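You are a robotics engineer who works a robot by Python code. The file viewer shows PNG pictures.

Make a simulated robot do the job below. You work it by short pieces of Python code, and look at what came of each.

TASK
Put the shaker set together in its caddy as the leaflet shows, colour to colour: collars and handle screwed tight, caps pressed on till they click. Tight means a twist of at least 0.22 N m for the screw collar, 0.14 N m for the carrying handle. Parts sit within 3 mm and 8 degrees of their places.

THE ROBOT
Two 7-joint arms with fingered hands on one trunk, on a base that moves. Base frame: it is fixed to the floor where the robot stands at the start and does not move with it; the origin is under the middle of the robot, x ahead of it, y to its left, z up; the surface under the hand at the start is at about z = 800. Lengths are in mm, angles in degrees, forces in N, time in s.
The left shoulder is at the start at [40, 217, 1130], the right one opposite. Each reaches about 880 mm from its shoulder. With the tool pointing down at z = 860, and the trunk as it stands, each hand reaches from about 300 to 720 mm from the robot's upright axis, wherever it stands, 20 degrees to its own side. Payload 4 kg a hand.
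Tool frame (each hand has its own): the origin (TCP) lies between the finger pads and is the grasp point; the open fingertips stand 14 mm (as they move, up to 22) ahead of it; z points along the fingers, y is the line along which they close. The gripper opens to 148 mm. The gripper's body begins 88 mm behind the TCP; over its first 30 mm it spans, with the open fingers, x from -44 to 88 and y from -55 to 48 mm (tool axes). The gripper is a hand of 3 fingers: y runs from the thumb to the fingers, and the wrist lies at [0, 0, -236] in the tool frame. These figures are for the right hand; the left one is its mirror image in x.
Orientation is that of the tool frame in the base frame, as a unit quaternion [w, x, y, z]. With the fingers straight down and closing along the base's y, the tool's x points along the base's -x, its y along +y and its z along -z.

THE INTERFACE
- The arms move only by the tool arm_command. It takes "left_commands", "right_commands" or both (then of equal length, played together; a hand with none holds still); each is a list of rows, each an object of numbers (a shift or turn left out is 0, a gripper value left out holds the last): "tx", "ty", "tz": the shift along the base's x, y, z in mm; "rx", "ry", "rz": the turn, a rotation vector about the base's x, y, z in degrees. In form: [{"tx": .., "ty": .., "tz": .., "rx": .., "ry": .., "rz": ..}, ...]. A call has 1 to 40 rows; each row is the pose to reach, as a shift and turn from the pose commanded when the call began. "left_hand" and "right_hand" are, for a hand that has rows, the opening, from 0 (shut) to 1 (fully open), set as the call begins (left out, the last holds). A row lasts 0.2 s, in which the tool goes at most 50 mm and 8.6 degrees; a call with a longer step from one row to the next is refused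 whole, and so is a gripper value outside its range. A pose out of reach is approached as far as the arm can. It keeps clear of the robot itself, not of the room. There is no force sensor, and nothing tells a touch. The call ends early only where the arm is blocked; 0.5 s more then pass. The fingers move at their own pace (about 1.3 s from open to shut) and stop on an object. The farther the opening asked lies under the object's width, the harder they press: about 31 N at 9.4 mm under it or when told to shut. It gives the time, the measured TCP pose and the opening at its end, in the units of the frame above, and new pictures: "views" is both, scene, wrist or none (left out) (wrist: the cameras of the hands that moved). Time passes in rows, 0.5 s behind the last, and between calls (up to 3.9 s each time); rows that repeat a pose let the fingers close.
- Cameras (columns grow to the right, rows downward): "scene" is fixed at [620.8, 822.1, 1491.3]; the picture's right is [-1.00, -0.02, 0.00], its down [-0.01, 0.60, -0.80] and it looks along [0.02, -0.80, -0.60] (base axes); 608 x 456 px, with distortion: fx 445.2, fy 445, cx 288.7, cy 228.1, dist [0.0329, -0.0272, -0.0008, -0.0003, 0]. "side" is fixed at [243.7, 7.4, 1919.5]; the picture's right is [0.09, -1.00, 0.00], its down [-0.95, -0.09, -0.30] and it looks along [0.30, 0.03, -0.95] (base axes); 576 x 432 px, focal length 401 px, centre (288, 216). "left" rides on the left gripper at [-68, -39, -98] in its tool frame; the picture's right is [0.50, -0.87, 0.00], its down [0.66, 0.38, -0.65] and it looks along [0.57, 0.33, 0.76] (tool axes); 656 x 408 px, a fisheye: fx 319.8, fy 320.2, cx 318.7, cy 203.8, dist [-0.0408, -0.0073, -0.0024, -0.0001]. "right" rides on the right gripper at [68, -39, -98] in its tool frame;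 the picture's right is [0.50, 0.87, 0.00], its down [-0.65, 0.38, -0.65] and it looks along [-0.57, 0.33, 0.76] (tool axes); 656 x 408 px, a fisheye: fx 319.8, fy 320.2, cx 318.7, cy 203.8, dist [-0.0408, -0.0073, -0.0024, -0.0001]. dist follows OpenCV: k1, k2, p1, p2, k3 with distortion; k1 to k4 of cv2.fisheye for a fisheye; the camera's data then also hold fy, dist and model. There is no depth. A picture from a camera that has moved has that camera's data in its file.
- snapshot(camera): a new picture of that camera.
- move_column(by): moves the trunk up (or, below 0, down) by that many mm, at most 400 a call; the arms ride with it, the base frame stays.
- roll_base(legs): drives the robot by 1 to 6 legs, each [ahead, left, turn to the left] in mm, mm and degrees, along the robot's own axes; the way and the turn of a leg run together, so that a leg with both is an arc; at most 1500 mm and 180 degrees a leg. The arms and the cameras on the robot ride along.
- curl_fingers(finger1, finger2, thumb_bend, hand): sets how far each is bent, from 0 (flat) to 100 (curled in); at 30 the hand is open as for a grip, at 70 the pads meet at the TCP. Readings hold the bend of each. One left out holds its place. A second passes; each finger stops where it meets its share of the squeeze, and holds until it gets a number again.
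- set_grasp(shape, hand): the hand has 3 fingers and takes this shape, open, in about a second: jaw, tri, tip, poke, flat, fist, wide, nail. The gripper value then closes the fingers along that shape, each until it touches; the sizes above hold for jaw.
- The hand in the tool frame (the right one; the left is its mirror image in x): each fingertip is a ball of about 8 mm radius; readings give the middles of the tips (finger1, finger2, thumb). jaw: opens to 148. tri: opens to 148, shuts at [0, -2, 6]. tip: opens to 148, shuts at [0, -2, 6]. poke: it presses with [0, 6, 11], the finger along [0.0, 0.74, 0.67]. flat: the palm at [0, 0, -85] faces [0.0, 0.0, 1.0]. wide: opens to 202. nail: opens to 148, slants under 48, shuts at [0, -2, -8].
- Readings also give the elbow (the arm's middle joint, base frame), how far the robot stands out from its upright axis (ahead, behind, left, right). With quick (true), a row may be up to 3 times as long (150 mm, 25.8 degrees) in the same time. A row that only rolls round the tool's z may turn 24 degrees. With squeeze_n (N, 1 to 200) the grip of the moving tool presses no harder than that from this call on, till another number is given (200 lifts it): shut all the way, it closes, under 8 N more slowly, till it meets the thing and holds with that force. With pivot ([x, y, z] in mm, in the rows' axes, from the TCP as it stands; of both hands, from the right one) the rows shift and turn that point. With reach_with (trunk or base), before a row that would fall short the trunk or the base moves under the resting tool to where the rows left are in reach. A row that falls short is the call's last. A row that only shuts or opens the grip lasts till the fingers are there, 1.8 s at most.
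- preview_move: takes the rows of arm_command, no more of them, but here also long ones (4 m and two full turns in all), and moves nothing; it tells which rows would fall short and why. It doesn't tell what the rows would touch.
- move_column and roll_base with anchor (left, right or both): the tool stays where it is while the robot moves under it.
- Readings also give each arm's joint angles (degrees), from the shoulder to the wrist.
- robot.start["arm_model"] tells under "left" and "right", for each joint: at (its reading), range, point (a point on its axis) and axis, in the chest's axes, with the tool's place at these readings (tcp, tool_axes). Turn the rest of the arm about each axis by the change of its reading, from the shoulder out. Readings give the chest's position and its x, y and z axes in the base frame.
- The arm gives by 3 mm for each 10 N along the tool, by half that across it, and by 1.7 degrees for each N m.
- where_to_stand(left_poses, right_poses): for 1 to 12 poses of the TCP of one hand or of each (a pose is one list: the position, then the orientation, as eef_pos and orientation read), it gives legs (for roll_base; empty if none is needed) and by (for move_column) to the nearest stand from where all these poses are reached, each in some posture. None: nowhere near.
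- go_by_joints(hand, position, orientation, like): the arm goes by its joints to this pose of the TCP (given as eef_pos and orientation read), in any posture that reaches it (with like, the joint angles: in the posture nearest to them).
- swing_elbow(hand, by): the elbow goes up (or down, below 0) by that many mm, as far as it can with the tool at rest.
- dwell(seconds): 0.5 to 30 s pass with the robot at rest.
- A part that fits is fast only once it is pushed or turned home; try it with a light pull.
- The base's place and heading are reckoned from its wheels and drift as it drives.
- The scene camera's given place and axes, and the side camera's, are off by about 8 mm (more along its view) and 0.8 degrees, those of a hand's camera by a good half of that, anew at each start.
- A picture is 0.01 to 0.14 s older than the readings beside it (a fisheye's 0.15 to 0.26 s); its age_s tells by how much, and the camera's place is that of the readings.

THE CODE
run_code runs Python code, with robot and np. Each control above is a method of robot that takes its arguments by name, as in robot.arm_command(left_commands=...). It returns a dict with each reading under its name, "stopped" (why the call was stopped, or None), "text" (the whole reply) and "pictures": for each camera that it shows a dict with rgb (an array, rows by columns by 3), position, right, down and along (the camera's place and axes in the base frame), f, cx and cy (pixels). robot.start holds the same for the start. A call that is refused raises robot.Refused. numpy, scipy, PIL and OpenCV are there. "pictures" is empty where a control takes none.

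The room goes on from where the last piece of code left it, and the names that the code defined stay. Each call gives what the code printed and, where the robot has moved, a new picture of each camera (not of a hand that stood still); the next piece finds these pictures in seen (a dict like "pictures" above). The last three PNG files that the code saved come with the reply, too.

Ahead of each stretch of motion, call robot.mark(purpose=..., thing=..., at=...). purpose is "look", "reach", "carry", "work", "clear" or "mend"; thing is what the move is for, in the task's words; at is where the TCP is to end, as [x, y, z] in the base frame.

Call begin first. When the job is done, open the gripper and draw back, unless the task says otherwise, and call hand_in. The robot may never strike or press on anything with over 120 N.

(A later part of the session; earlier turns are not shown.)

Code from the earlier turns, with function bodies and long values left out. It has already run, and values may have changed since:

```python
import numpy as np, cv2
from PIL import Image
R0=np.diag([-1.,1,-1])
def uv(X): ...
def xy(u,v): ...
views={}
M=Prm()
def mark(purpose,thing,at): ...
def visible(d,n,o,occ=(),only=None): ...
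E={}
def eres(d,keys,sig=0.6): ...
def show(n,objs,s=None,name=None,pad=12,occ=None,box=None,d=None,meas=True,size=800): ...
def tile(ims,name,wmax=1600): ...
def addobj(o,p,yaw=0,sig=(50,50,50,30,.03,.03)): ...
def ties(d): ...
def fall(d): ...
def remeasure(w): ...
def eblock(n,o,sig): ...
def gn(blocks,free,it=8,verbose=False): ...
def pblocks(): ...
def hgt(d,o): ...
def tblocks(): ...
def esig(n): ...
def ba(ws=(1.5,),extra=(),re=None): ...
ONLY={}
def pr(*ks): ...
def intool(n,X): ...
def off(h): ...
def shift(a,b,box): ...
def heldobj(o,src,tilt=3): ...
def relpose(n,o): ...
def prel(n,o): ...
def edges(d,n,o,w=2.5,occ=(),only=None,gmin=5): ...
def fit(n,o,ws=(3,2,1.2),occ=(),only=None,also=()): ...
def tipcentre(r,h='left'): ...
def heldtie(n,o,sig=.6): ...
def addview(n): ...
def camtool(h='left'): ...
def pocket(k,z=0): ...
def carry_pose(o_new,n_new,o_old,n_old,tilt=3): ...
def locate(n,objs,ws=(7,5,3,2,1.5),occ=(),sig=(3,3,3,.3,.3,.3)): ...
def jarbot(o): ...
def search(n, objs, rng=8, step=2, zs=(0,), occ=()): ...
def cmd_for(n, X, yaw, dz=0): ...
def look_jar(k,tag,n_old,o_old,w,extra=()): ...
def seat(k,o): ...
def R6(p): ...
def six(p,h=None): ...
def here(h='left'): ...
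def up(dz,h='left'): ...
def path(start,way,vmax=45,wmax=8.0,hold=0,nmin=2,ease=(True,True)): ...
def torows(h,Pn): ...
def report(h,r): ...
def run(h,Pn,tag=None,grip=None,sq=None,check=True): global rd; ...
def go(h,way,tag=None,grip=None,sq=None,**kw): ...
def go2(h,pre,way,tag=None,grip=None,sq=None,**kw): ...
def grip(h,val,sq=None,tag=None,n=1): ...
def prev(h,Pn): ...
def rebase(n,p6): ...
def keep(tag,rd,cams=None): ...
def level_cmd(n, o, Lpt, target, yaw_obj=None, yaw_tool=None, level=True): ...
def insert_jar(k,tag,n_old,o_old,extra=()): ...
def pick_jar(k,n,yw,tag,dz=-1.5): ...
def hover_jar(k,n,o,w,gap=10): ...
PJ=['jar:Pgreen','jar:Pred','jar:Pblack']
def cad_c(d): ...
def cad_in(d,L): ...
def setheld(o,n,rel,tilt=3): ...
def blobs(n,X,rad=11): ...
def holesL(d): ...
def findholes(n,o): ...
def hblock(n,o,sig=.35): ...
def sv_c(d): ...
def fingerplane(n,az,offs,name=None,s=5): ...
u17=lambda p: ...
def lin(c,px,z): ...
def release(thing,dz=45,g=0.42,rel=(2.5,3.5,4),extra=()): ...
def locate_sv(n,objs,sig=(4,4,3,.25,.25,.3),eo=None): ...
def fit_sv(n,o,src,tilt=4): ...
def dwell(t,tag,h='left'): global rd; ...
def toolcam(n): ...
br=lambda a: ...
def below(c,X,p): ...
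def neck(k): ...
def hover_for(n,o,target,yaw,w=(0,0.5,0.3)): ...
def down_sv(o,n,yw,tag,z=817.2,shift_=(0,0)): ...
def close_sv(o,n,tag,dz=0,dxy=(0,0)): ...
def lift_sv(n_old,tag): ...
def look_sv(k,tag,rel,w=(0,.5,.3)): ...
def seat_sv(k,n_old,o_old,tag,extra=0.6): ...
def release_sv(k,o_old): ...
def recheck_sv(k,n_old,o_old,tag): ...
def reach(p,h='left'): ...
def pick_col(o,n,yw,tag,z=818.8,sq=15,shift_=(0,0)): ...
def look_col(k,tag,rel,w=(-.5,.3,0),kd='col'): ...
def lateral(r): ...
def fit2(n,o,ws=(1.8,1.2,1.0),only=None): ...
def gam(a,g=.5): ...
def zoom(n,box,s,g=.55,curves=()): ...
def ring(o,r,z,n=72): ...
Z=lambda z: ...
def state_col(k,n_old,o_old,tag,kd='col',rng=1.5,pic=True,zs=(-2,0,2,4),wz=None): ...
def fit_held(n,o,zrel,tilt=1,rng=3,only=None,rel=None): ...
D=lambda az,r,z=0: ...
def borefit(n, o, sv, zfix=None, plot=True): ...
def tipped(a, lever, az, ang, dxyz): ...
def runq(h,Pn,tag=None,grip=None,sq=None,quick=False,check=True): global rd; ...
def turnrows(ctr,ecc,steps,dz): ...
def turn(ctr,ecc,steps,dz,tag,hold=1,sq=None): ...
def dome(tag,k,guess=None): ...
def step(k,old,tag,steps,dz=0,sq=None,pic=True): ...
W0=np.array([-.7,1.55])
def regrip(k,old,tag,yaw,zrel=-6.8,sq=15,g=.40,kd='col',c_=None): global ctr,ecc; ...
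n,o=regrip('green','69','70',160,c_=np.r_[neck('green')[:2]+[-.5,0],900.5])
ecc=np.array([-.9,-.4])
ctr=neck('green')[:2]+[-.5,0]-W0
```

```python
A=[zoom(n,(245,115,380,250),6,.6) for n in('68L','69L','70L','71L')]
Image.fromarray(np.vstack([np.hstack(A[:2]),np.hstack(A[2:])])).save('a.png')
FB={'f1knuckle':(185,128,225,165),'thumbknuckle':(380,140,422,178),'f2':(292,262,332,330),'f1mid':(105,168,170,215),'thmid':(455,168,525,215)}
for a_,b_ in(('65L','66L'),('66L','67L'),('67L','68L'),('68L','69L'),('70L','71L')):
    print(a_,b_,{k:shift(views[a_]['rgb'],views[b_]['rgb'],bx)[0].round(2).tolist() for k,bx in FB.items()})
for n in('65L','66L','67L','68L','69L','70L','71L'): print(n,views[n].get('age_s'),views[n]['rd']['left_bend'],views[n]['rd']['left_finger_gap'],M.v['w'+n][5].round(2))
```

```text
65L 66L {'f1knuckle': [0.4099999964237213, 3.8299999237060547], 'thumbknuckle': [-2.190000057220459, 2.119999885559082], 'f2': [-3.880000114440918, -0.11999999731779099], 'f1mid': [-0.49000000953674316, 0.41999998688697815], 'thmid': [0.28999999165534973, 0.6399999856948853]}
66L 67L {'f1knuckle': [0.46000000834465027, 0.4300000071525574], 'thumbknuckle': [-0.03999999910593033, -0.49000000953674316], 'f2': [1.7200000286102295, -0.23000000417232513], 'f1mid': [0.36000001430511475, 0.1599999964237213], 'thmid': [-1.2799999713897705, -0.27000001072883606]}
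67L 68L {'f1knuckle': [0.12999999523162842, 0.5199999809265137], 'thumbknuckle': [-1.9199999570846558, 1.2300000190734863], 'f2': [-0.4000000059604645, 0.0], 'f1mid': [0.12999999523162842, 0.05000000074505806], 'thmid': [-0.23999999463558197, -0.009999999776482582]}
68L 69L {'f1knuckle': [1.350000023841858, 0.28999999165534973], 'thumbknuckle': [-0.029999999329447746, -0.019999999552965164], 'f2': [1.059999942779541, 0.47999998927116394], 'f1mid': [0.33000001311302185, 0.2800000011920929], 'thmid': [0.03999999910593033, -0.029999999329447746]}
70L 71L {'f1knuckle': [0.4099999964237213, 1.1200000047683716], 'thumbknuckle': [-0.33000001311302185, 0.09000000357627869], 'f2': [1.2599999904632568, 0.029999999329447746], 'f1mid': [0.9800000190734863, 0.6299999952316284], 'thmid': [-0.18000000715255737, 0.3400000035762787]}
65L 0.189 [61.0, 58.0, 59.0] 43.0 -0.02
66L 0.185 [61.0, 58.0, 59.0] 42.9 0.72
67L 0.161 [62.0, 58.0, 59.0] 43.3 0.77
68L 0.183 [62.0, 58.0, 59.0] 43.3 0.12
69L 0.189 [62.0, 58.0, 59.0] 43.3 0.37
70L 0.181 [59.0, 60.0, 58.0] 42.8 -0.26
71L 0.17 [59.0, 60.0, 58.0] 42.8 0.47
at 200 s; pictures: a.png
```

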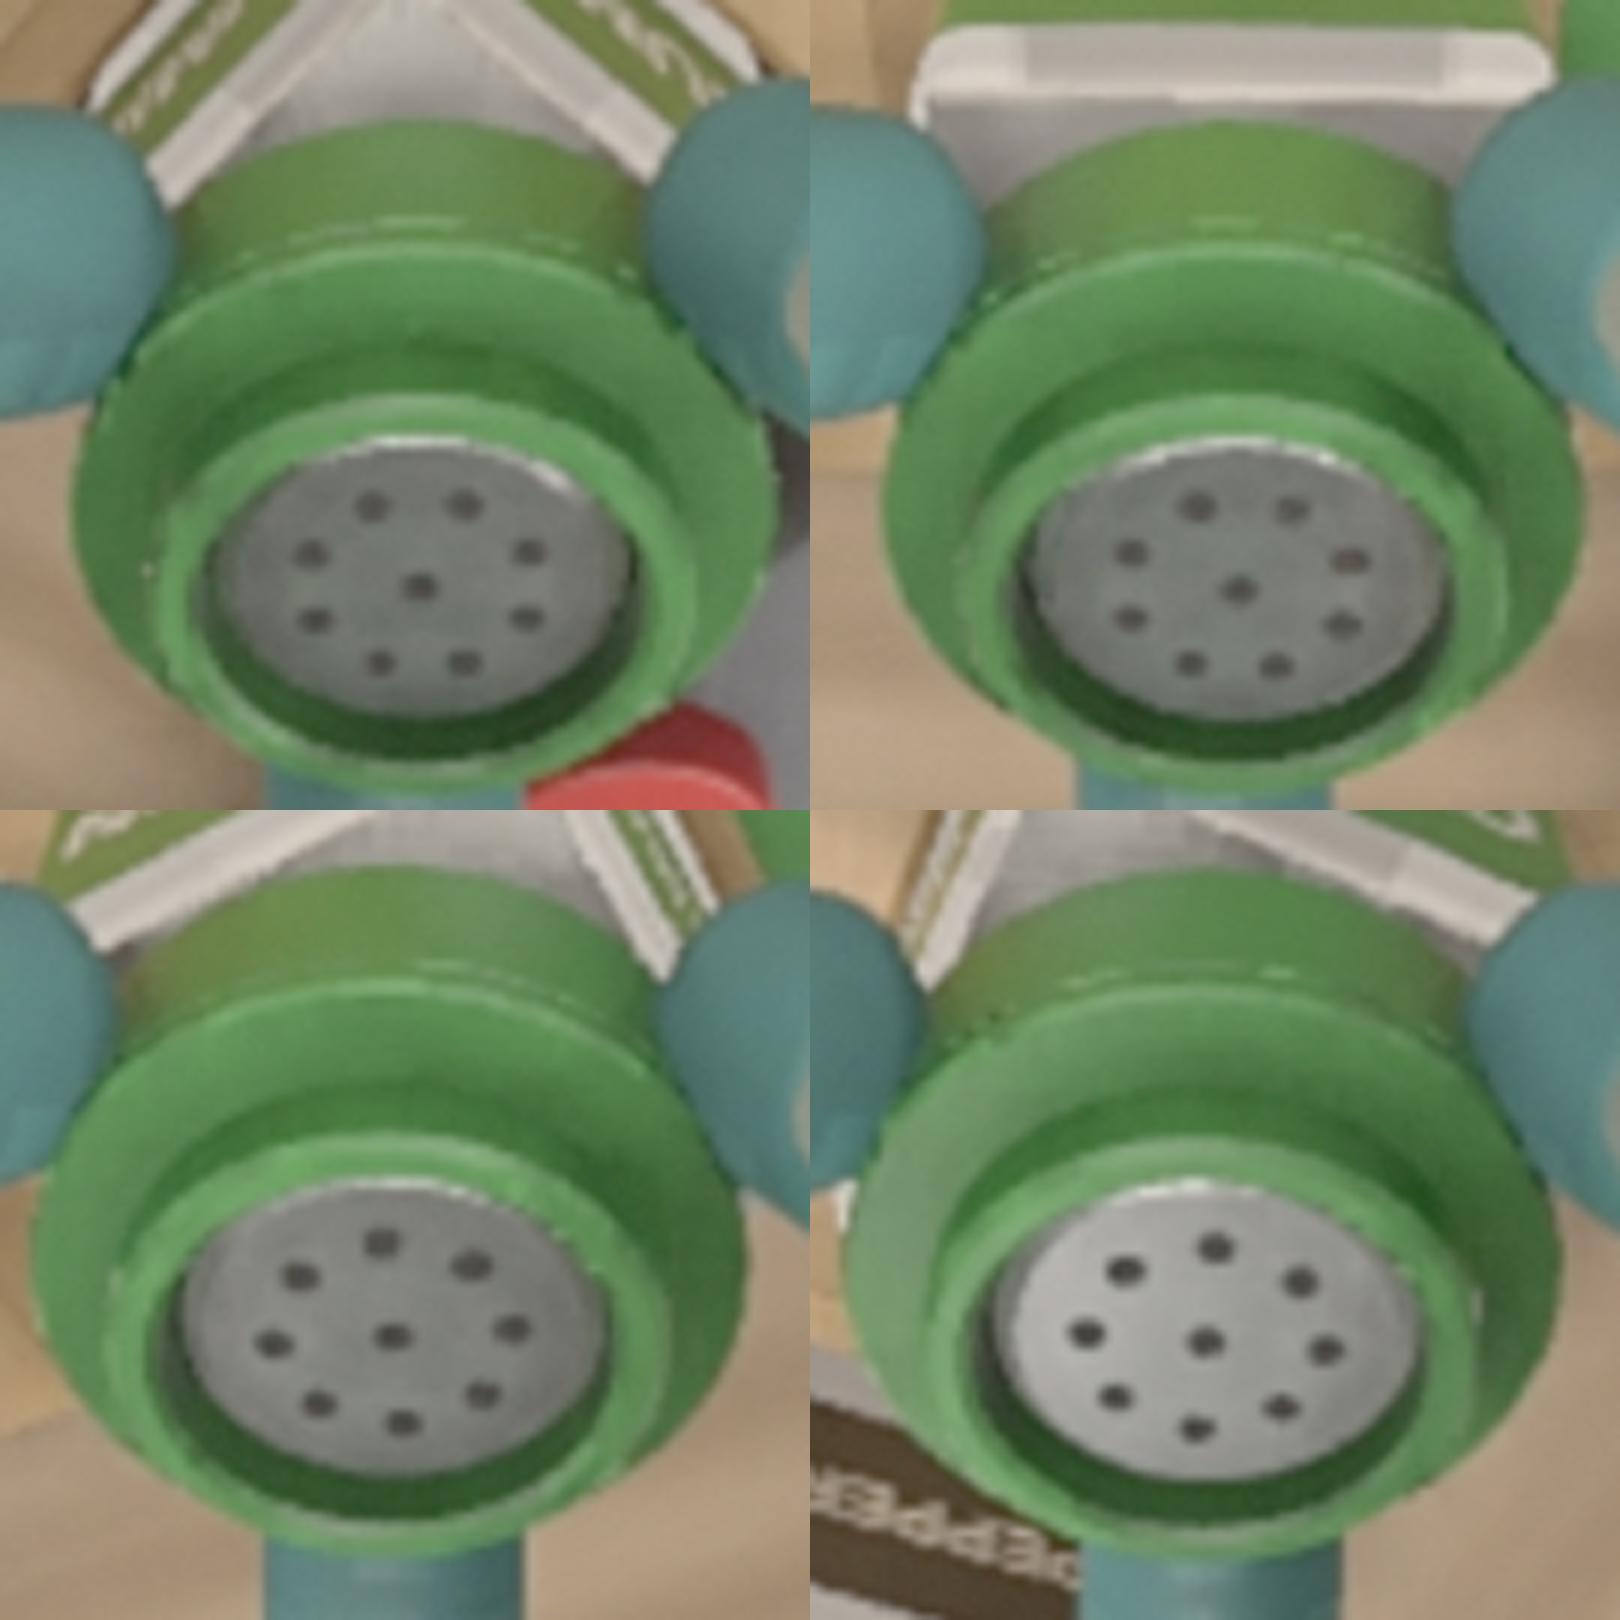

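```python
REF=dict(side=seen['side']['rgb'].copy())
def cadmoved(img=None):
    img=robot.snapshot(camera='side')['pictures']['side']['rgb'] if img is None else img
    print('caddy px',[shift(REF['side'],img,b)[0].round(2).tolist() for b in((438,312,470,338),(394,288,425,316))])
step('green','71','72',[6,12,12,5],-.3); cadmoved()
```

```text
t 201.7 stop None cmd [ 471.57 -359.35  889.9    85.      0.      0.  ] err [0.13 1.95 2.3 ] rot err [-0.16  0.01 -0.11] gap 42.9
   q [88.4, 16.1, -86.9, 82.7, -129.1, 112.5, 85.0] tips [[-24.8, 13.1, 5.0], [23.8, 14.5, 4.8], [-0.1, -28.1, 5.7]] elbow [614.6, -113.0, 1119.0]
fit 72L col:h72 [ 471.59 -356.14  901.1    85.5     0.36   -0.31] sd [0.11 0.13 0.21 0.05 0.33 0.34] n 99 mad 0.28
in tool [-0.73 -0.79 -8.89] axis [ 0.2  -0.32 -0.  ] yaw 0.03
fit 72L col:h72 [ 471.59 -356.14  901.1    85.5     0.36   -0.32] sd [0.11 0.13 0.21 0.05 0.33 0.34] n 99 mad 0.27
in tool [-0.73 -0.79 -8.89] axis [ 0.2  -0.31 -0.  ] yaw 0.03
w72L [-0.05  2.19  1.9  -0.2  -0.33 -0.04] [0.17 0.15 0.24 0.11 0.13 0.06]
top - neck [ 0.48  0.47 14.98] bottom [ 0.49  0.48 -6.89] tilt [ 0.03 -0.04] tips (array([-0.1, -0.1]), np.float64(28.004179391763163), np.float64(5.166666666666667)) lateral [1.06, 0.66, -0.1]
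72 collar top - dome top 2.81 yaw -4.7 res 0.10 9
jar twist [ 0.02  0.03  0.01 -1.92  0.2  -0.11]
caddy px [[0.009999999776482582, 0.019999999552965164], [0.019999999552965164, 0.019999999552965164]]
at 202 s; pictures: scene, left, side, a.png
```

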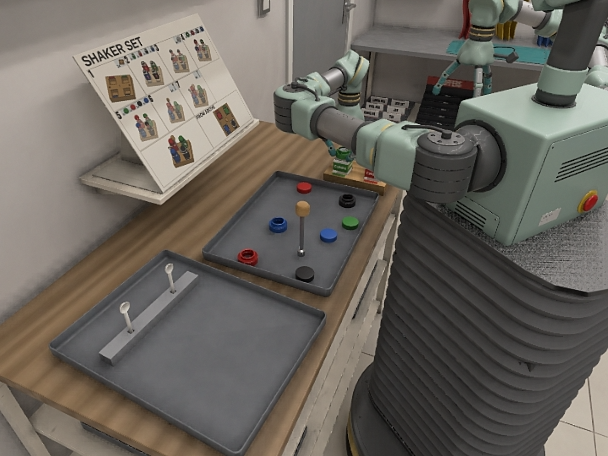

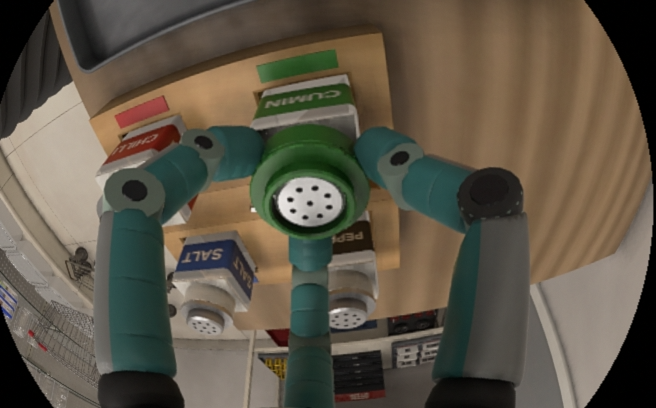

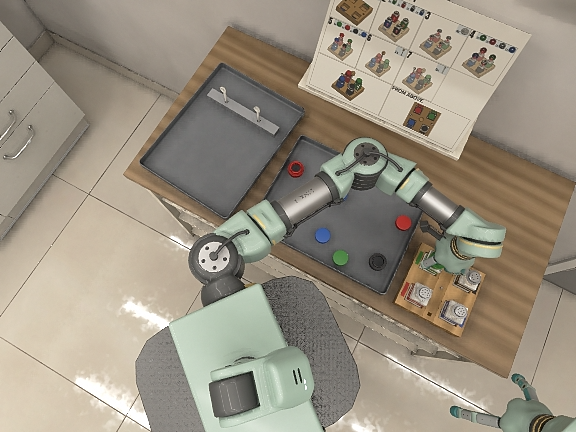

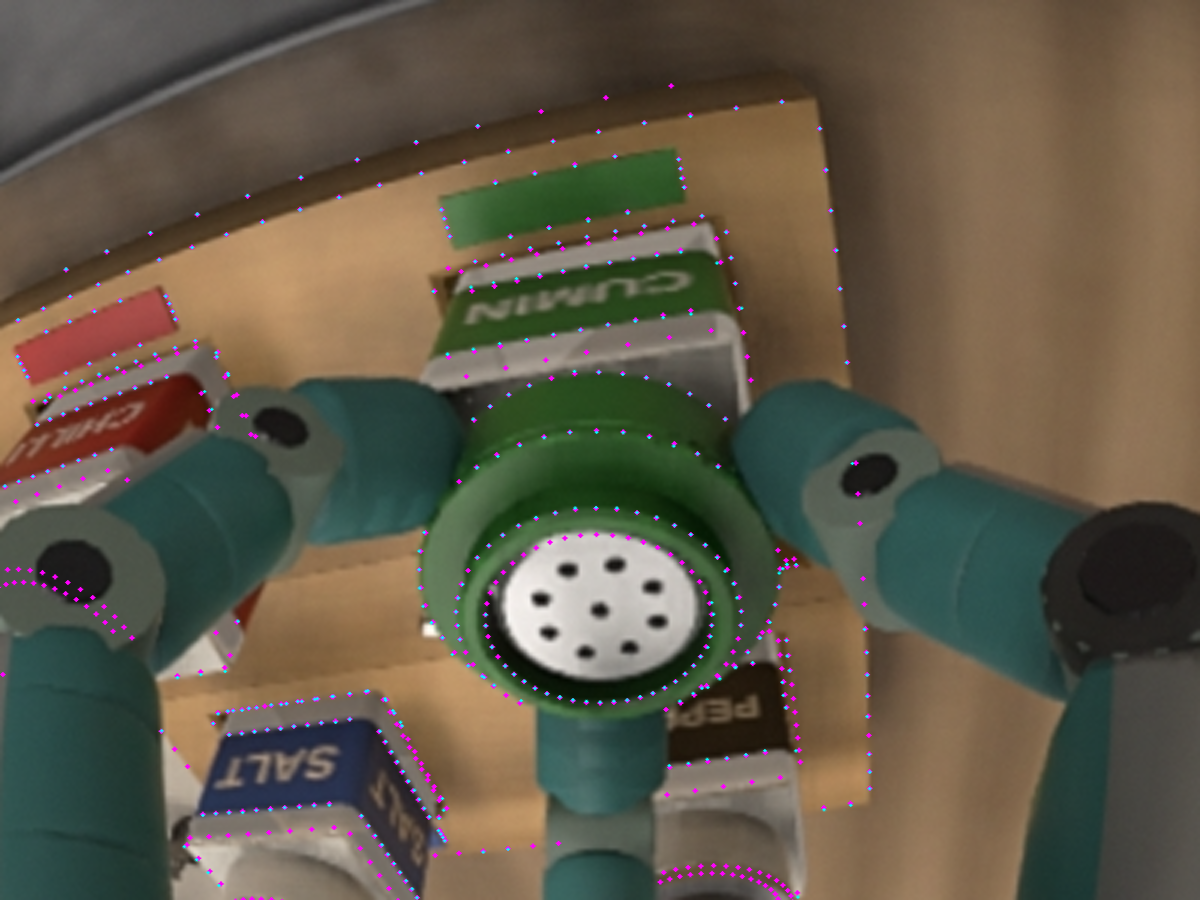

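```python
step('green','72','73',[6,17,17,5],-.4); cadmoved()
```

```text
t 203.0 stop None cmd [ 471.1  -358.76  889.5    40.      0.      0.  ] err [2.3  1.56 1.8 ] rot err [-0.22 -0.08  0.13] gap 42.9
   q [92.1, 16.1, -93.1, 82.9, -121.7, 106.1, 43.5] tips [[-24.8, 13.1, 5.0], [23.8, 14.5, 4.8], [-0.1, -28.1, 5.7]] elbow [612.7, -111.9, 1141.3]
fit 73L col:h73 [ 472.27 -356.7   900.38   40.     -0.2    -0.1 ] sd [0.16 0.07 0.2  0.05 0.37 0.32] n 97 mad 0.25
in tool [-0.87 -0.95 -9.07] axis [-0.18 -0.15 -0.  ] yaw 0.05
fit 73L col:h73 [ 472.27 -356.7   900.38   40.     -0.2    -0.1 ] sd [0.16 0.07 0.2  0.05 0.37 0.32] n 97 mad 0.25
in tool [-0.87 -0.95 -9.07] axis [-0.18 -0.15 -0.  ] yaw 0.05
w73L [ 0.33  2.17  1.9  -0.07 -0.38  0.6 ] [0.12 0.15 0.24 0.12 0.12 0.06]
top - neck [ 0.8   0.21 14.77] bottom [ 0.86  0.18 -7.1 ] tilt [-0.06 -0.15] tips (array([-0.1, -0.1]), np.float64(28.004179391763163), np.float64(5.166666666666667)) lateral [1.06, 0.66, -0.1]
73 collar top - dome top 2.42 yaw -4.8 res 0.09 9
jar twist [ 0.08  0.27 -0.   -1.76  0.04 -0.03]
caddy px [[-0.009999999776482582, 0.009999999776482582], [0.009999999776482582, 0.019999999552965164]]
at 203 s; pictures: scene, left, side, a.png
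```

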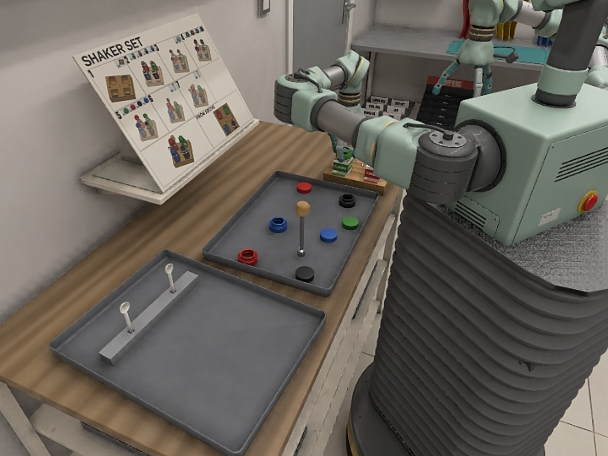

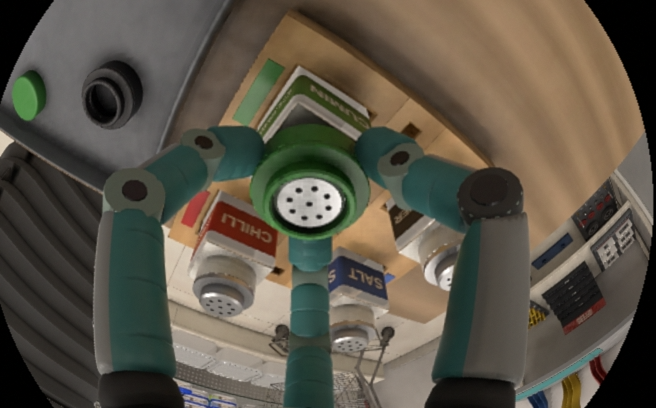

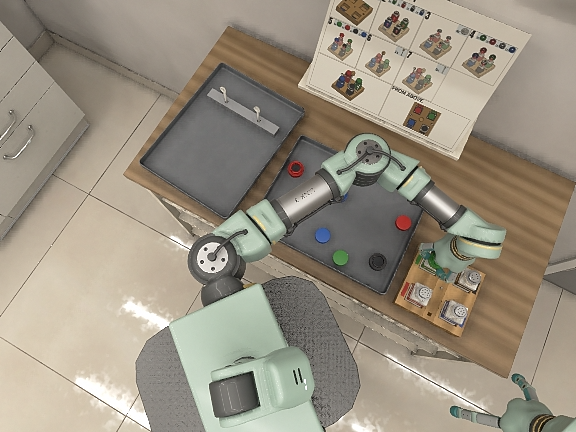

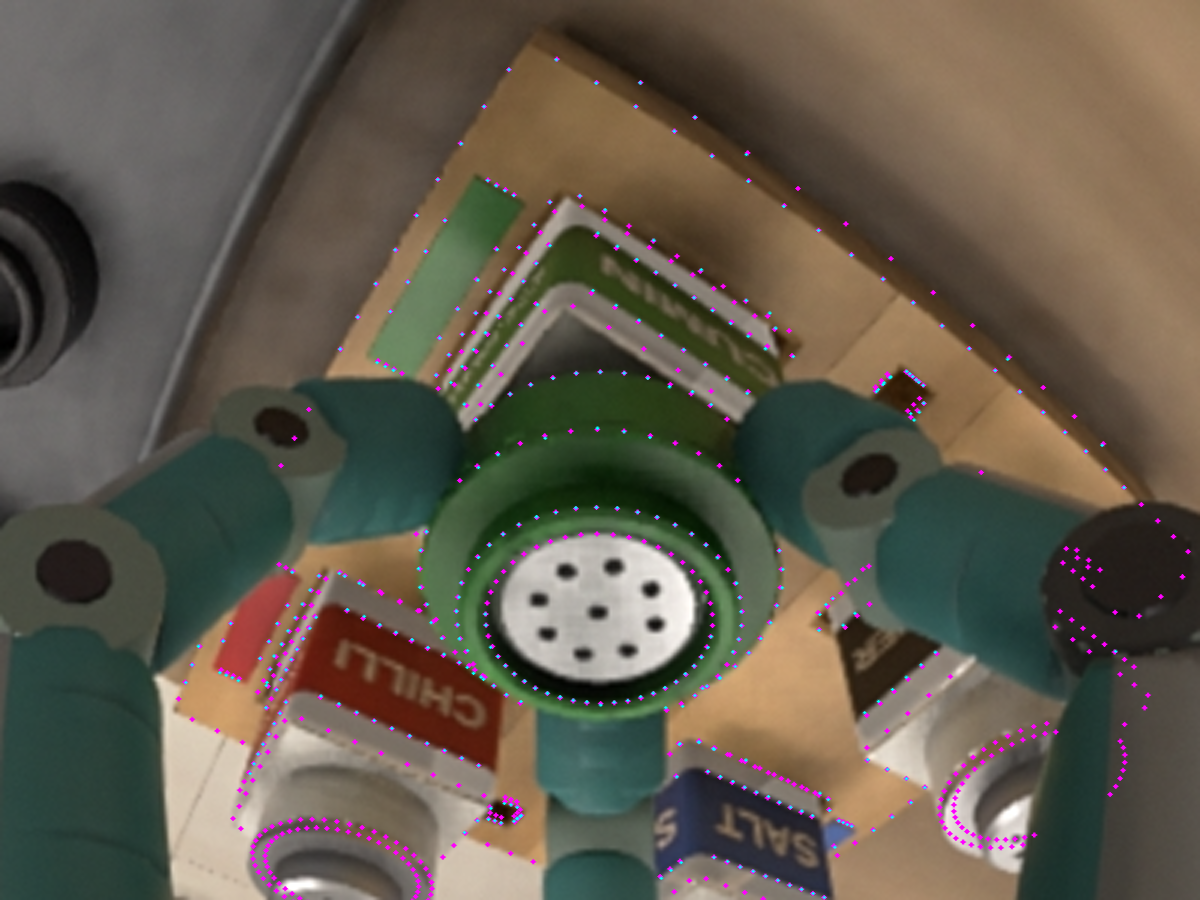

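```python
step('green','73','74',[6,17,17,5],-.4); cadmoved()
```

```text
t 204.3 stop None cmd [ 471.18 -358.01  889.1    -5.      0.      0.  ] err [2.42 1.21 1.8 ] rot err [-0.23 -0.1   0.07] gap 42.9
   q [94.5, 16.1, -97.1, 83.2, -117.1, 101.8, 0.5] tips [[-24.1, 15.0, 4.2], [23.8, 14.5, 4.8], [-0.1, -28.1, 5.7]] elbow [613.6, -113.5, 1151.0]
fit 74L col:h74 [ 472.02 -356.85  899.88   -4.35    0.25   -0.05] sd [0.14 0.11 0.2  0.05 0.35 0.34] n 100 mad 0.26
in tool [-0.64 -0.98 -8.97] axis [-0.37 -0.29 -0.  ] yaw 0.06
fit 74L col:h74 [ 472.04 -356.86  899.9    -4.35    0.28   -0.06] sd [0.13 0.11 0.2  0.05 0.35 0.34] n 100 mad 0.27
in tool [-0.66 -0.99 -8.99] axis [-0.36 -0.32 -0.  ] yaw 0.06
w74L [ 0.55  1.76  1.9  -0.17 -0.41  0.55] [0.15 0.21 0.21 0.15 0.12 0.06]
top - neck [ 0.4  -0.32 14.28] bottom [ 0.43 -0.25 -7.59] tilt [ 0.19 -0.08] tips (array([-0.3 ,  0.02]), np.float64(28.119403719208446), np.float64(4.8999999999999995)) lateral [-0.94, 0.66, -0.1]
74 collar top - dome top 1.80 yaw -4.7 res 0.08 9
jar twist [-0.16  0.07  0.02 -1.63 -0.09 -0.17]
caddy px [[0.019999999552965164, 0.0], [0.029999999329447746, 0.019999999552965164]]
at 204 s; pictures: scene, left, side, a.png
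```

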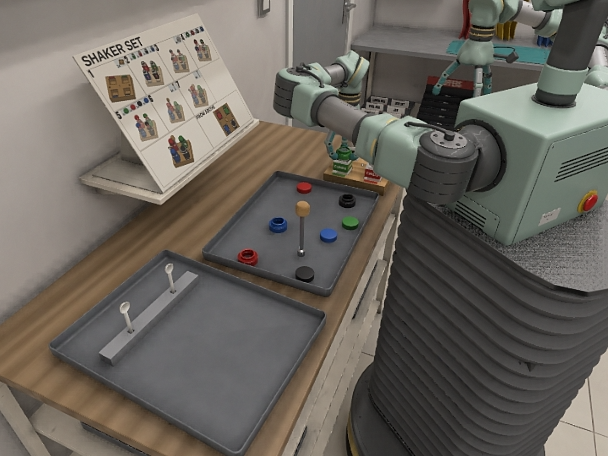

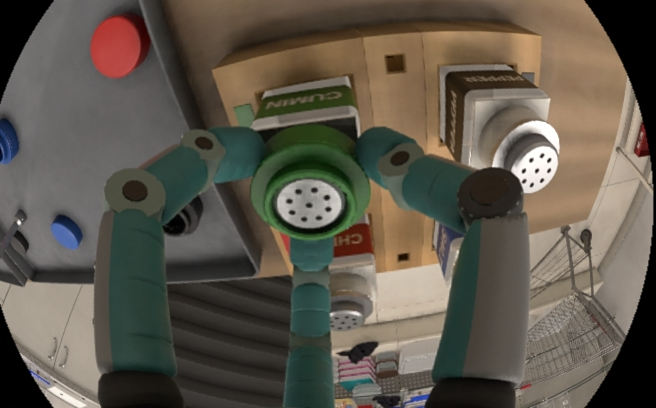

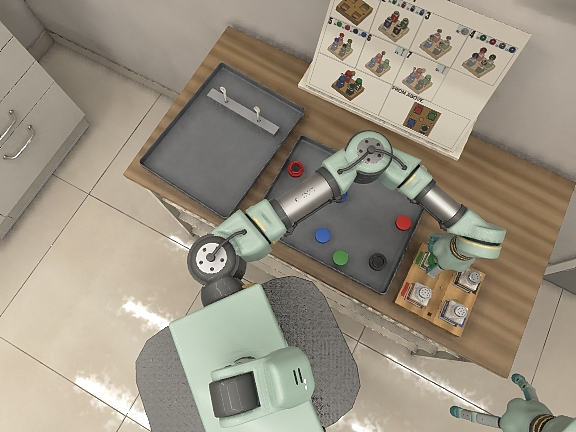

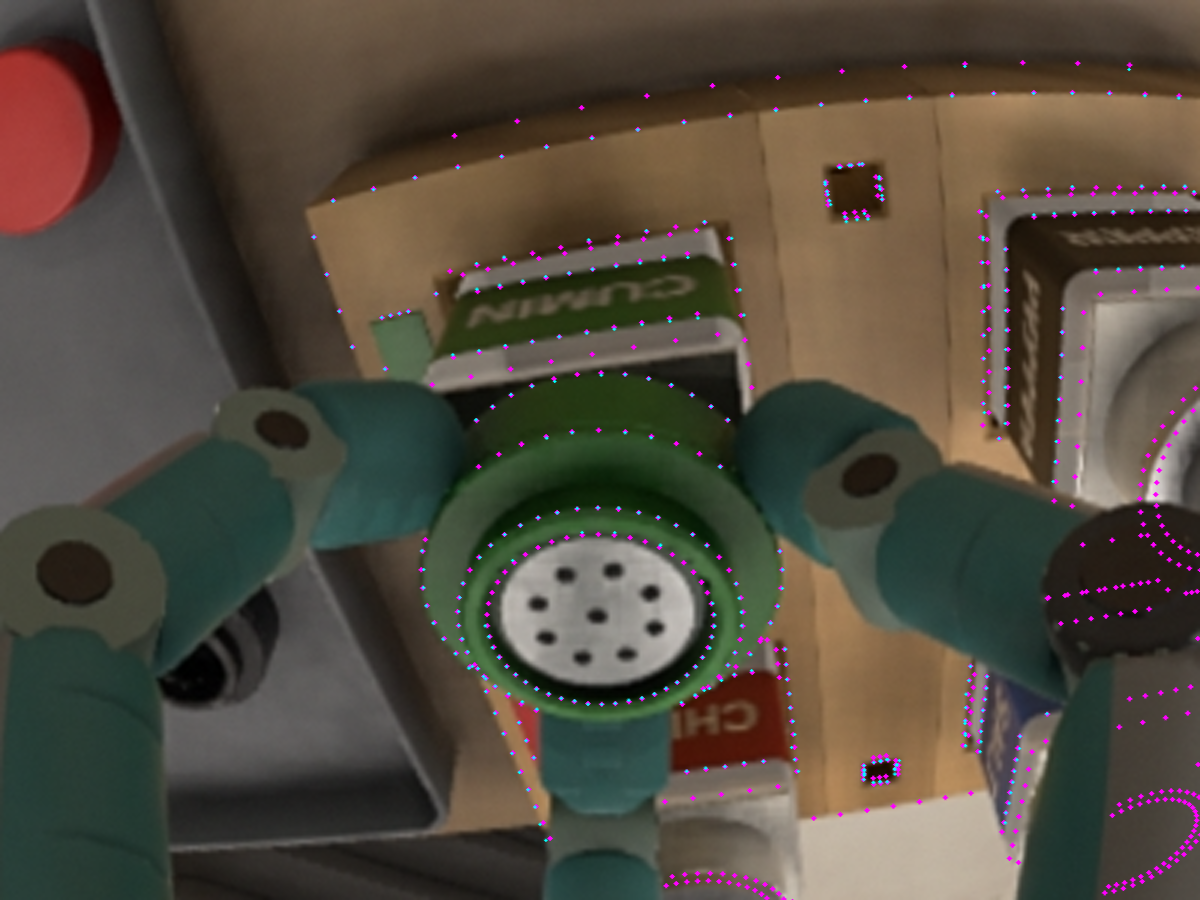

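```python
step('green','74','75',[6,15,14,5],-.35); cadmoved()
```

```text
t 205.6 stop None cmd [ 471.69 -357.56  888.75  -45.      0.      0.  ] err [1.01 1.66 1.05] rot err [ 0.    0.   -0.28] gap 42.8
   q [97.1, 15.6, -101.4, 83.0, -112.1, 97.6, -38.3] tips [[-24.1, 15.0, 4.2], [23.8, 14.5, 4.8], [-0.1, -28.1, 5.7]] elbow [610.0, -111.2, 1167.9]
fit 75L col:h75 [ 471.21 -356.96  899.05  -44.38   -0.34   -3.25] sd [0.08 0.17 0.24 0.05 0.36 0.38] n 82 mad 0.29
in tool [-0.14 -1.52 -9.25] axis [ 2.14 -1.86 -0.  ] yaw 0.03
fit 75L col:h75 [ 471.2  -356.84  898.85  -44.38   -0.25   -3.47] sd [0.08 0.17 0.23 0.05 0.36 0.39] n 85 mad 0.31
in tool [-0.06 -1.44 -9.05] axis [ 2.24 -2.08 -0.  ] yaw 0.02
w75L [ 0.39  1.58  1.48  0.05 -0.07  0.3 ] [0.17 0.16 0.29 0.13 0.17 0.07]
top - neck [-0.74 -0.12 13.57] bottom [ 0.45 -0.14 -8.27] tilt [-0.05 -3.13] tips (array([-0.3 ,  0.02]), np.float64(28.119403719208446), np.float64(4.8999999999999995)) lateral [-0.94, 0.66, -0.1]
75 collar top - dome top 1.50 yaw -4.5 res 1.59 9
jar twist [ 0.11  0.43  0.01 -1.81  0.19  0.04]
caddy px [[0.0, -0.0], [0.019999999552965164, 0.0]]
at 206 s; pictures: scene, left, side, a.png
```

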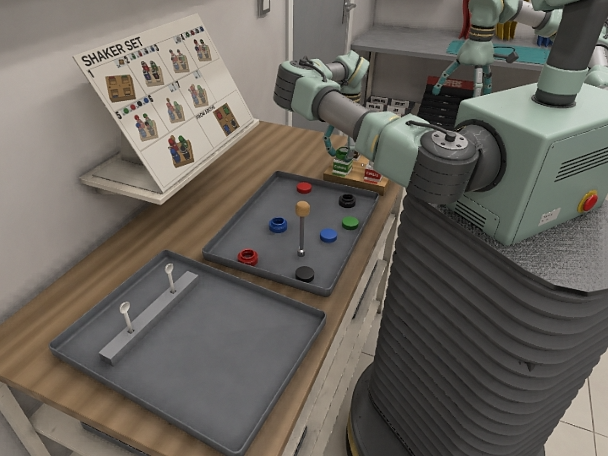

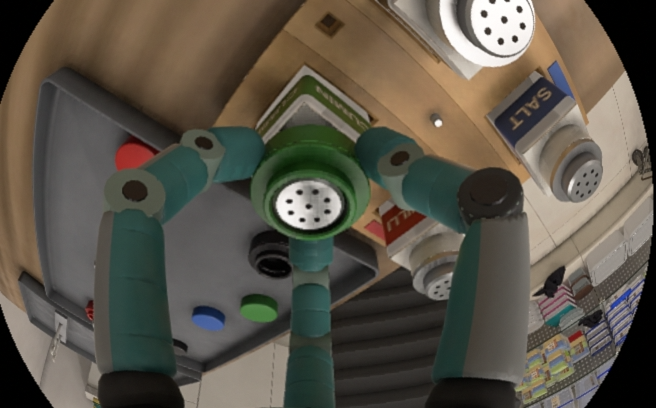

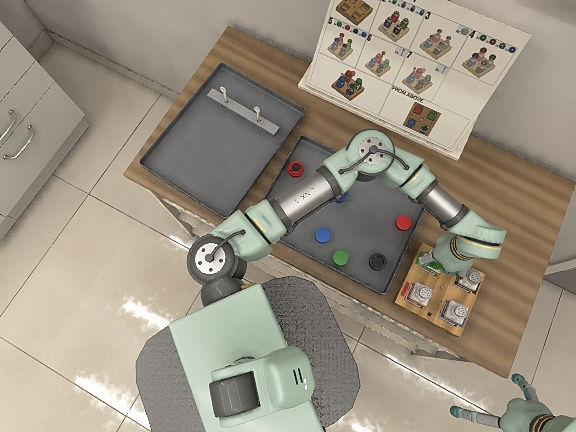

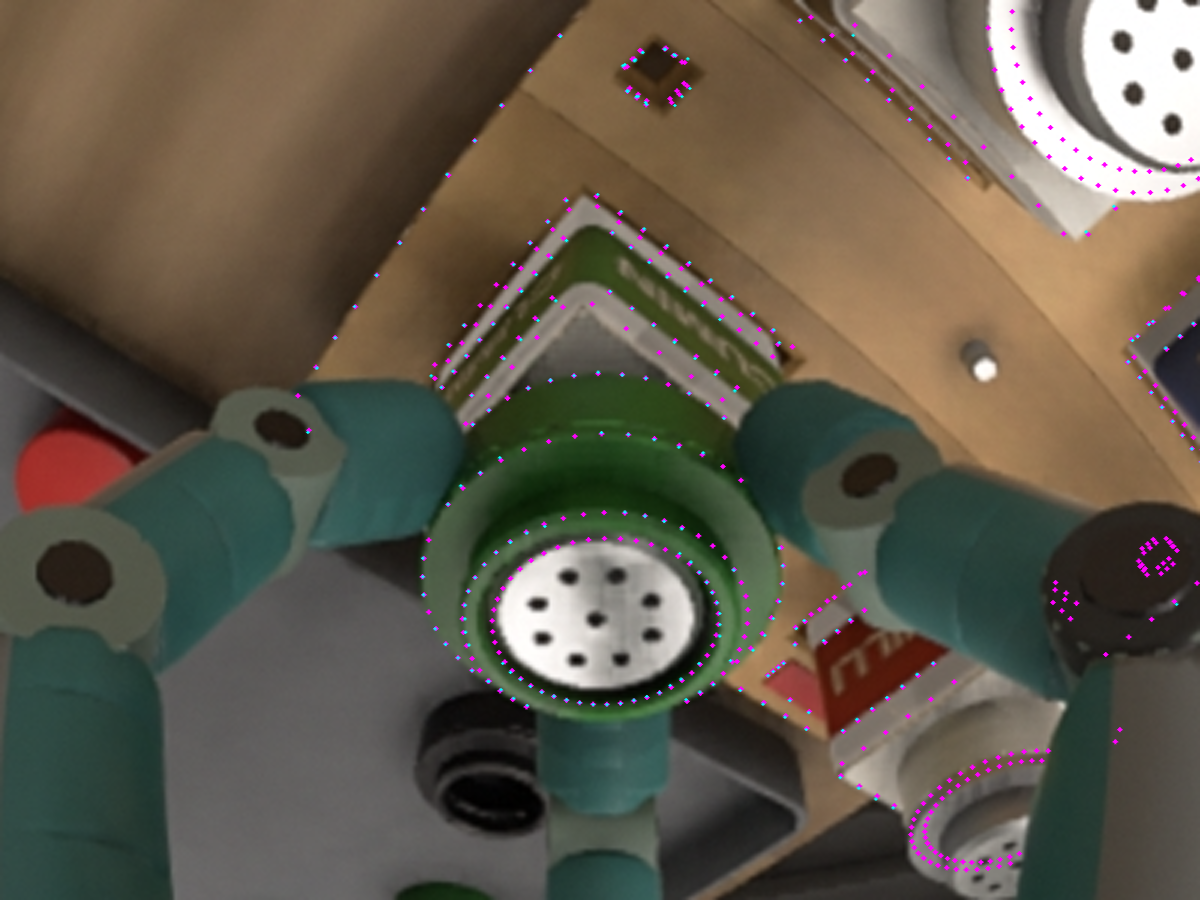

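```python
RELT=relpose('74L','col:h74')
def step(k,old,tag,steps,dz=0,sq=None,pic=True,hold=1):
    turn(ctr,ecc,steps,dz,tag,sq=sq,hold=hold); status(k,old,tag,pic)
def status(k,old,tag,pic=True):
    n=tag+'L'; o='col:h'+tag; rel=relpose(old+'L','col:h'+old); rel=(R0.T,rel[1])
    M.v['w'+n]=M.v['w'+old+'L'].copy(); M.v['w'+n][2]=(views[n]['given'][2][2]-views[n]['p6'][2]); M.v['w'+n][5]=0
    setheld(o,n,rel,.2); fit2(n,o,ws=(2.2,1.5,1.0),only=['bead','sh','bot']); rel=relpose(n,o)
    for j in PJ: ONLY[n,j]=['sh','l1','l2']
    oc=[o]+[q for q in M.v if q[:5] in('sv:Pg','sv:Pr','sv:Pb','col:P','cap:P')]; L=[j for j in PJ if j!='jar:P'+k]+['cad:']
    search(n,L,2,1,zs=(-1,0,1),occ=PJ+oc); setheld(o,n,rel,.2)
    locate(n,L,ws=(4,3,2,1.5),occ=oc+PJ,sig=(3,3,6,.3,.3,3)); setheld(o,n,rel,.2)
    print('top - neck',M.v[o][:3]-neck(k),'lateral',lateral(views[n]['rd'])); dome(tag,k)
    J_='jar:P'+k; M.add('jar:t',M.v[J_],[1,1,.3,10,.5,.5])
    for w in(3,2,1.2):
        E[n,'jar:t']=edges(M.v,n,'jar:t',w,occ=[o],only=['sh','l1','l2']); gn([eblock(n,'jar:t',.8)],['jar:t'],8)
    print('jar twist',(M.v['jar:t']-M.v[J_]).round(2)); cadmoved()
    if pic: show(n,PJ+['cad:',o],box=(110,0,510,300),s=2,name='a.png')
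status('green','74','75',False)
step('green','75','76',[6,12,12,5],-.3)
```

```text
fit 75L col:h75 [ 472.03 -356.82  898.84  -45.      0.      0.  ] sd [0.07 0.17 0.24 0.05 0.17 0.18] n 73 mad 0.26
in tool [-0.64 -0.84 -9.03] axis [-0.42  0.17 -0.  ] yaw 0.0
w75L [ 0.1   1.77  1.84 -0.07 -0.34  0.35] [0.2  0.18 0.29 0.13 0.18 0.07]
top - neck [-0.24  0.1  13.91] lateral [-0.94, 0.66, -0.1]
75 collar top - dome top 1.24 yaw -4.5 res 0.13 9
jar twist [-0.1   0.72  0.02 -1.78  0.1  -0.11]
caddy px [[-0.009999999776482582, 0.0], [-0.009999999776482582, 0.009999999776482582]]
t 206.9 stop None cmd [ 472.28 -357.53  888.45  -80.      0.      0.  ] err [1.52 0.63 3.05] rot err [ 0.25 -0.06  0.23] gap 42.2
   q [99.0, 15.1, -104.7, 82.8, -108.4, 94.6, -72.2] tips [[-21.8, 17.0, 4.7], [24.5, 10.8, 4.6], [-0.1, -28.1, 5.7]] elbow [609.5, -114.1, 1176.3]
fit 76L col:h76 [ 471.54 -356.16  900.57  -80.     -0.02    0.02] sd [0.09 0.16 0.25 0.05 0.17 0.18] n 75 mad 0.30
in tool [-0.26 -0.85 -9.07] axis [-0.12  0.35 -0.  ] yaw 0.0
w76L [ 0.32  1.69  1.85  0.02 -0.21  0.68] [0.24 0.26 0.29 0.22 0.19 0.09]
top - neck [-0.06  0.68 13.66] lateral [-3.82, -2.9, -0.1]
76 collar top - dome top 0.87 yaw -5.2 res 0.12 9
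jar twist [ 0.69  0.99  0.06 -1.4  -0.08  0.02]
caddy px [[0.009999999776482582, -0.0], [0.019999999552965164, 0.019999999552965164]]
at 207 s; pictures: scene, left, side, a.png
```

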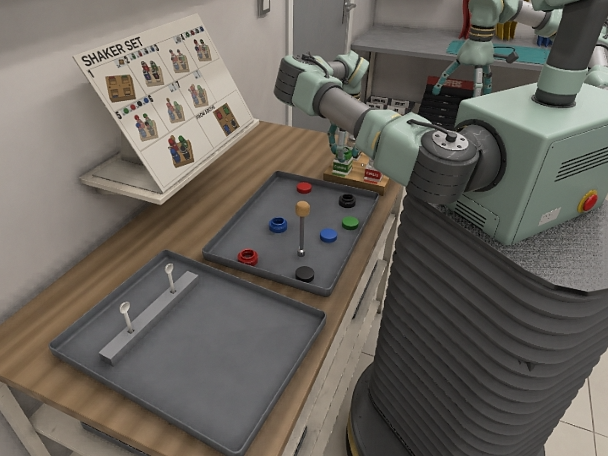

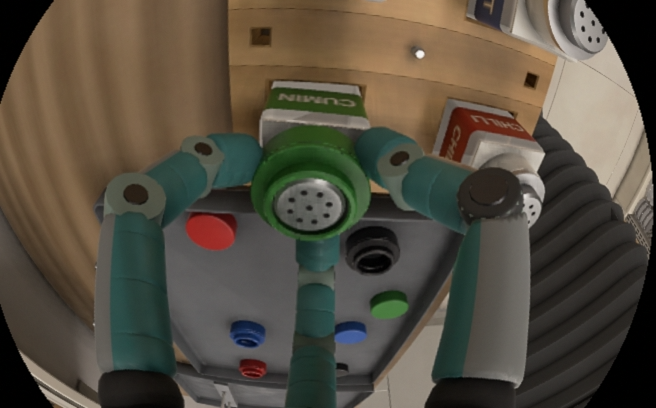

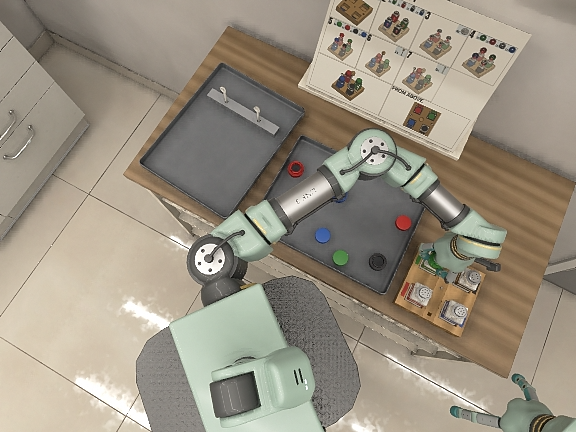

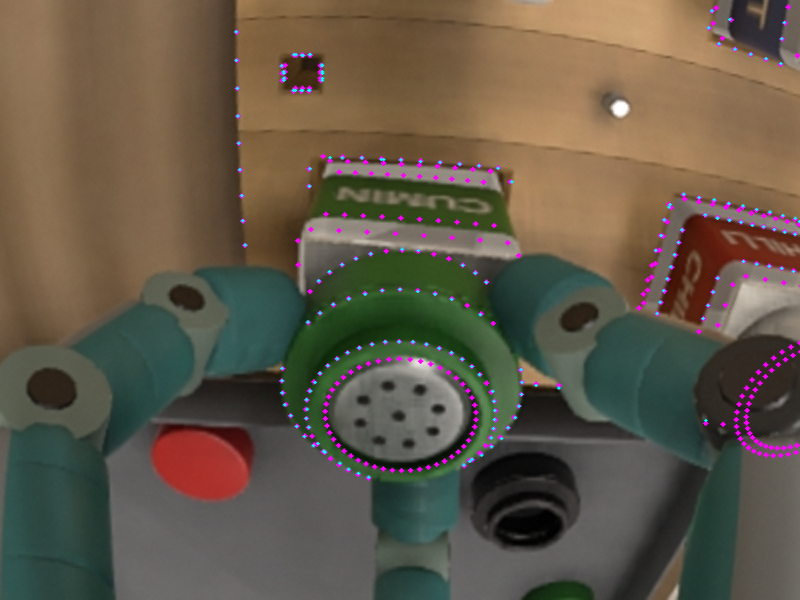

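```python
step('green','76','77',[4,4],0,hold=3)
```

```text
t 208.3 stop None cmd [ 472.41 -357.57  888.45  -88.      0.      0.  ] err [1.49 0.97 2.95] rot err [0.16 0.16 0.75] gap 42.1
   q [99.2, 15.2, -105.2, 82.8, -107.6, 93.8, -79.6] tips [[-22.6, 16.0, 5.4], [23.6, 11.7, 5.0], [-0.1, -28.1, 5.7]] elbow [607.6, -114.3, 1177.6]
fit 77L col:h77 [ 471.67 -357.09  900.78  -88.      0.07   -0.05] sd [0.1  0.15 0.25 0.05 0.17 0.18] n 74 mad 0.26
in tool [-1.17 -1.07 -9.38] axis [-0.05  0.16 -0.  ] yaw 0.01
w77L [ 0.08  2.04  1.79  0.07 -0.24  0.78] [0.23 0.28 0.27 0.24 0.17 0.1 ]
top - neck [-0.4   0.17 13.9 ] lateral [-2.56, -1.67, -0.1]
77 collar top - dome top 0.94 yaw -5.6 res 0.21 9
jar twist [ 0.45  0.78  0.04 -1.61  0.03 -0.01]
caddy px [[-0.009999999776482582, 0.019999999552965164], [0.019999999552965164, 0.019999999552965164]]
at 208 s; pictures: scene, left, side, a.png
```

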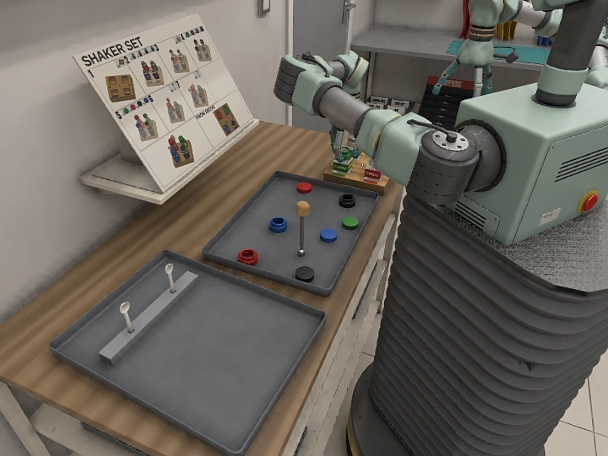

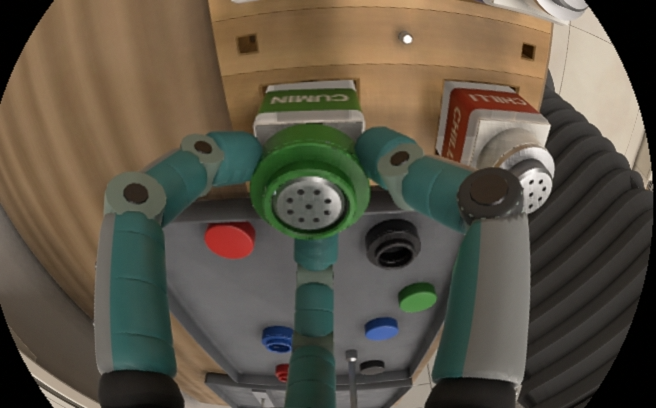

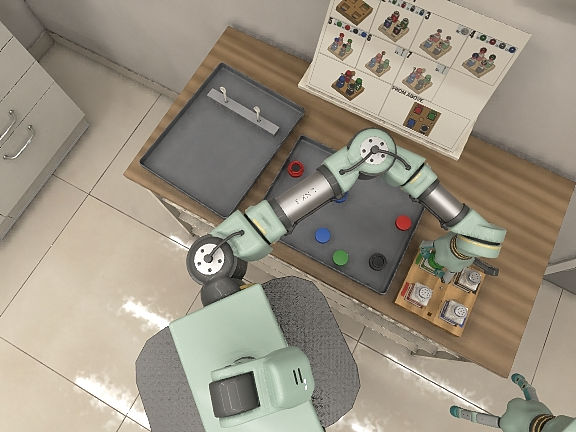

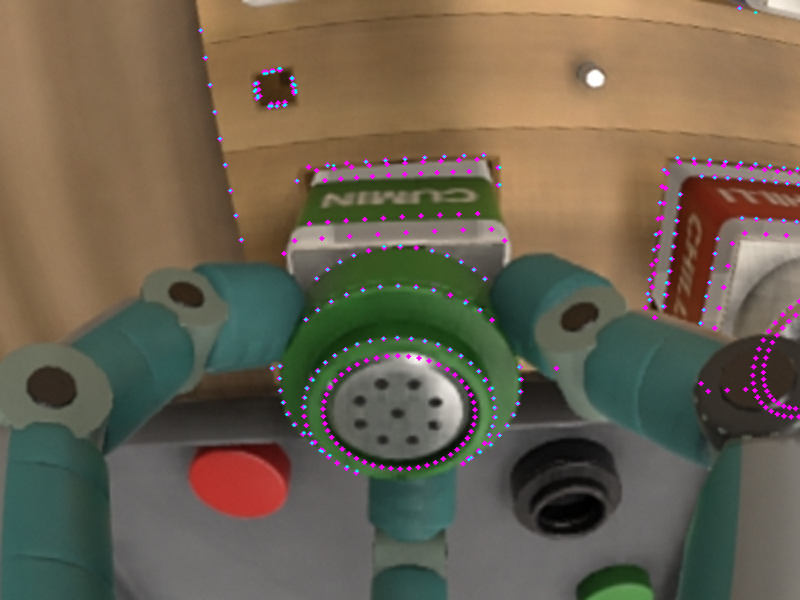

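```python
M.add('col:Pgreen',np.r_[neck('green')[:2],neck('green')[2]+13.7,0,0,0],[1,1,1,.05,.2,.2])
def release_up(thing,g=.40,dz=38,tag=None,dyaw=0):
    b=up(dz); b[3]+=dyaw; mark('clear',thing,b); go2('left',[up(.8),up(2),up(3.5)],[b],grip=g,vmax=22,tag=tag)
release_up('green collar',g=.37,dz=42)
cr=M.v['col:red'][:2]; nw=np.array([np.cos(np.radians(67.3)),np.sin(np.radians(67.3))]); gr=cr-3.3*nw
way=[(*xy(615,-100),945,-62),(*xy(668,60),950,0),(*xy(672,230),935,62),(*xy(657,299),895,92),(*gr,858,97.3)]
Pn=path(here(),way,hold=1,wmax=8.3)
for p in Pn: print(p[:4].round(0),np.round(uv(p[:2])),round(np.hypot(*(p[:2]-M.v['knob'][:2]))),end=';')
mark('reach','red collar',(*gr,819.5))
run('left',Pn,'78')
n='78L'; L=['col:red','col:blue','cap:black']; M.v['w'+n][:3]=[-.4,.6,0]
search(n,L,5,1); locate(n,L,ws=(3,2,1.5)); prel(n,'col:red')
show(n,L,box=(0,0,656,408),s=2,name='a.png')
```

```text
t 210.9 stop None cmd [ 472.41 -357.57  930.45  -88.      0.      0.  ] err [ 0.19  2.77 -0.55] rot err [ 0.16  0.33 -0.06] gap 55.8
   q [103.3, 15.3, -104.4, 82.5, -105.1, 97.2, -82.7] tips [[-30.0, 18.1, 6.5], [30.3, 17.4, 4.7], [0.5, -36.1, 5.8]] elbow [605.8, -108.5, 1203.2]
[ 480. -355.  933.  -85.] [ 580. -142.] 378;[ 498. -347.  939.  -77.] [ 594. -128.] 365;[ 516. -338.  943.  -68.] [ 606. -112.] 351;[ 533. -327.  945.  -60.] [617. -96.] 337;[ 549. -314.  946.  -52.] [627. -78.] 322;[ 565. -299.  947.  -44.] [637. -58.] 305;[ 581. -283.  948.  -35.] [645. -37.] 287;[ 596. -265.  949.  -27.] [652. -14.] 269;[ 610. -246.  950.  -19.] [658.   8.] 251;[ 623. -227.  950.  -11.] [663.  31.] 233;[ 636. -208.  950.   -3.] [667.  53.] 216;[ 647. -190.  950.    6.] [670.  75.] 200;[ 658. -170.  949.   14.] [673.  97.] 184;[ 669. -149.  948.   22.] [675. 121.] 169;[ 679. -128.  946.   30.]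 [676. 144.] 156;[ 689. -107.  944.   38.] [676. 167.] 144;[697. -85. 941.  47.] [676. 190.] 134;[704. -65. 938.  55.] [674. 212.] 127;[709. -45. 935.  63.] [672. 233.] 123;[714. -24. 929.  71.] [668. 254.] 120;[718.  -3. 920.  79.] [664. 275.] 122;[721.  16. 906.  88.] [659. 293.] 125;[721.  26. 876.  95.] [655. 302.] 126;[721.  27. 858.  97.] [654. 303.] 126;[721.  27. 858.  97.] [654. 303.] 126;t 216.9 stop None cmd [720.52  27.33 858.    97.3    0.     0.  ] err [1.48 1.37 0.3 ] rot err [-0.25  0.07 -0.08] gap 55.8
   q [94.4, 88.7, -101.0, 122.1, -124.7, 101.3, 69.9] tips [[-30.0, 18.1, 6.5], [30.3, 17.4, 4.7], [0.5, -36.1, 5.8]] elbow [711.3, 308.1, 1124.6]
w78L [ 0.73  2.24 -0.39 -0.04  0.29  0.09] [0.11 0.17 0.31 0.09 0.13 0.07]
in tool [-0.73 -0.81 32.53] axis [-0.    0.29 -0.  ] yaw -97.39
at 217 s; pictures: scene, left, side, a.png
```

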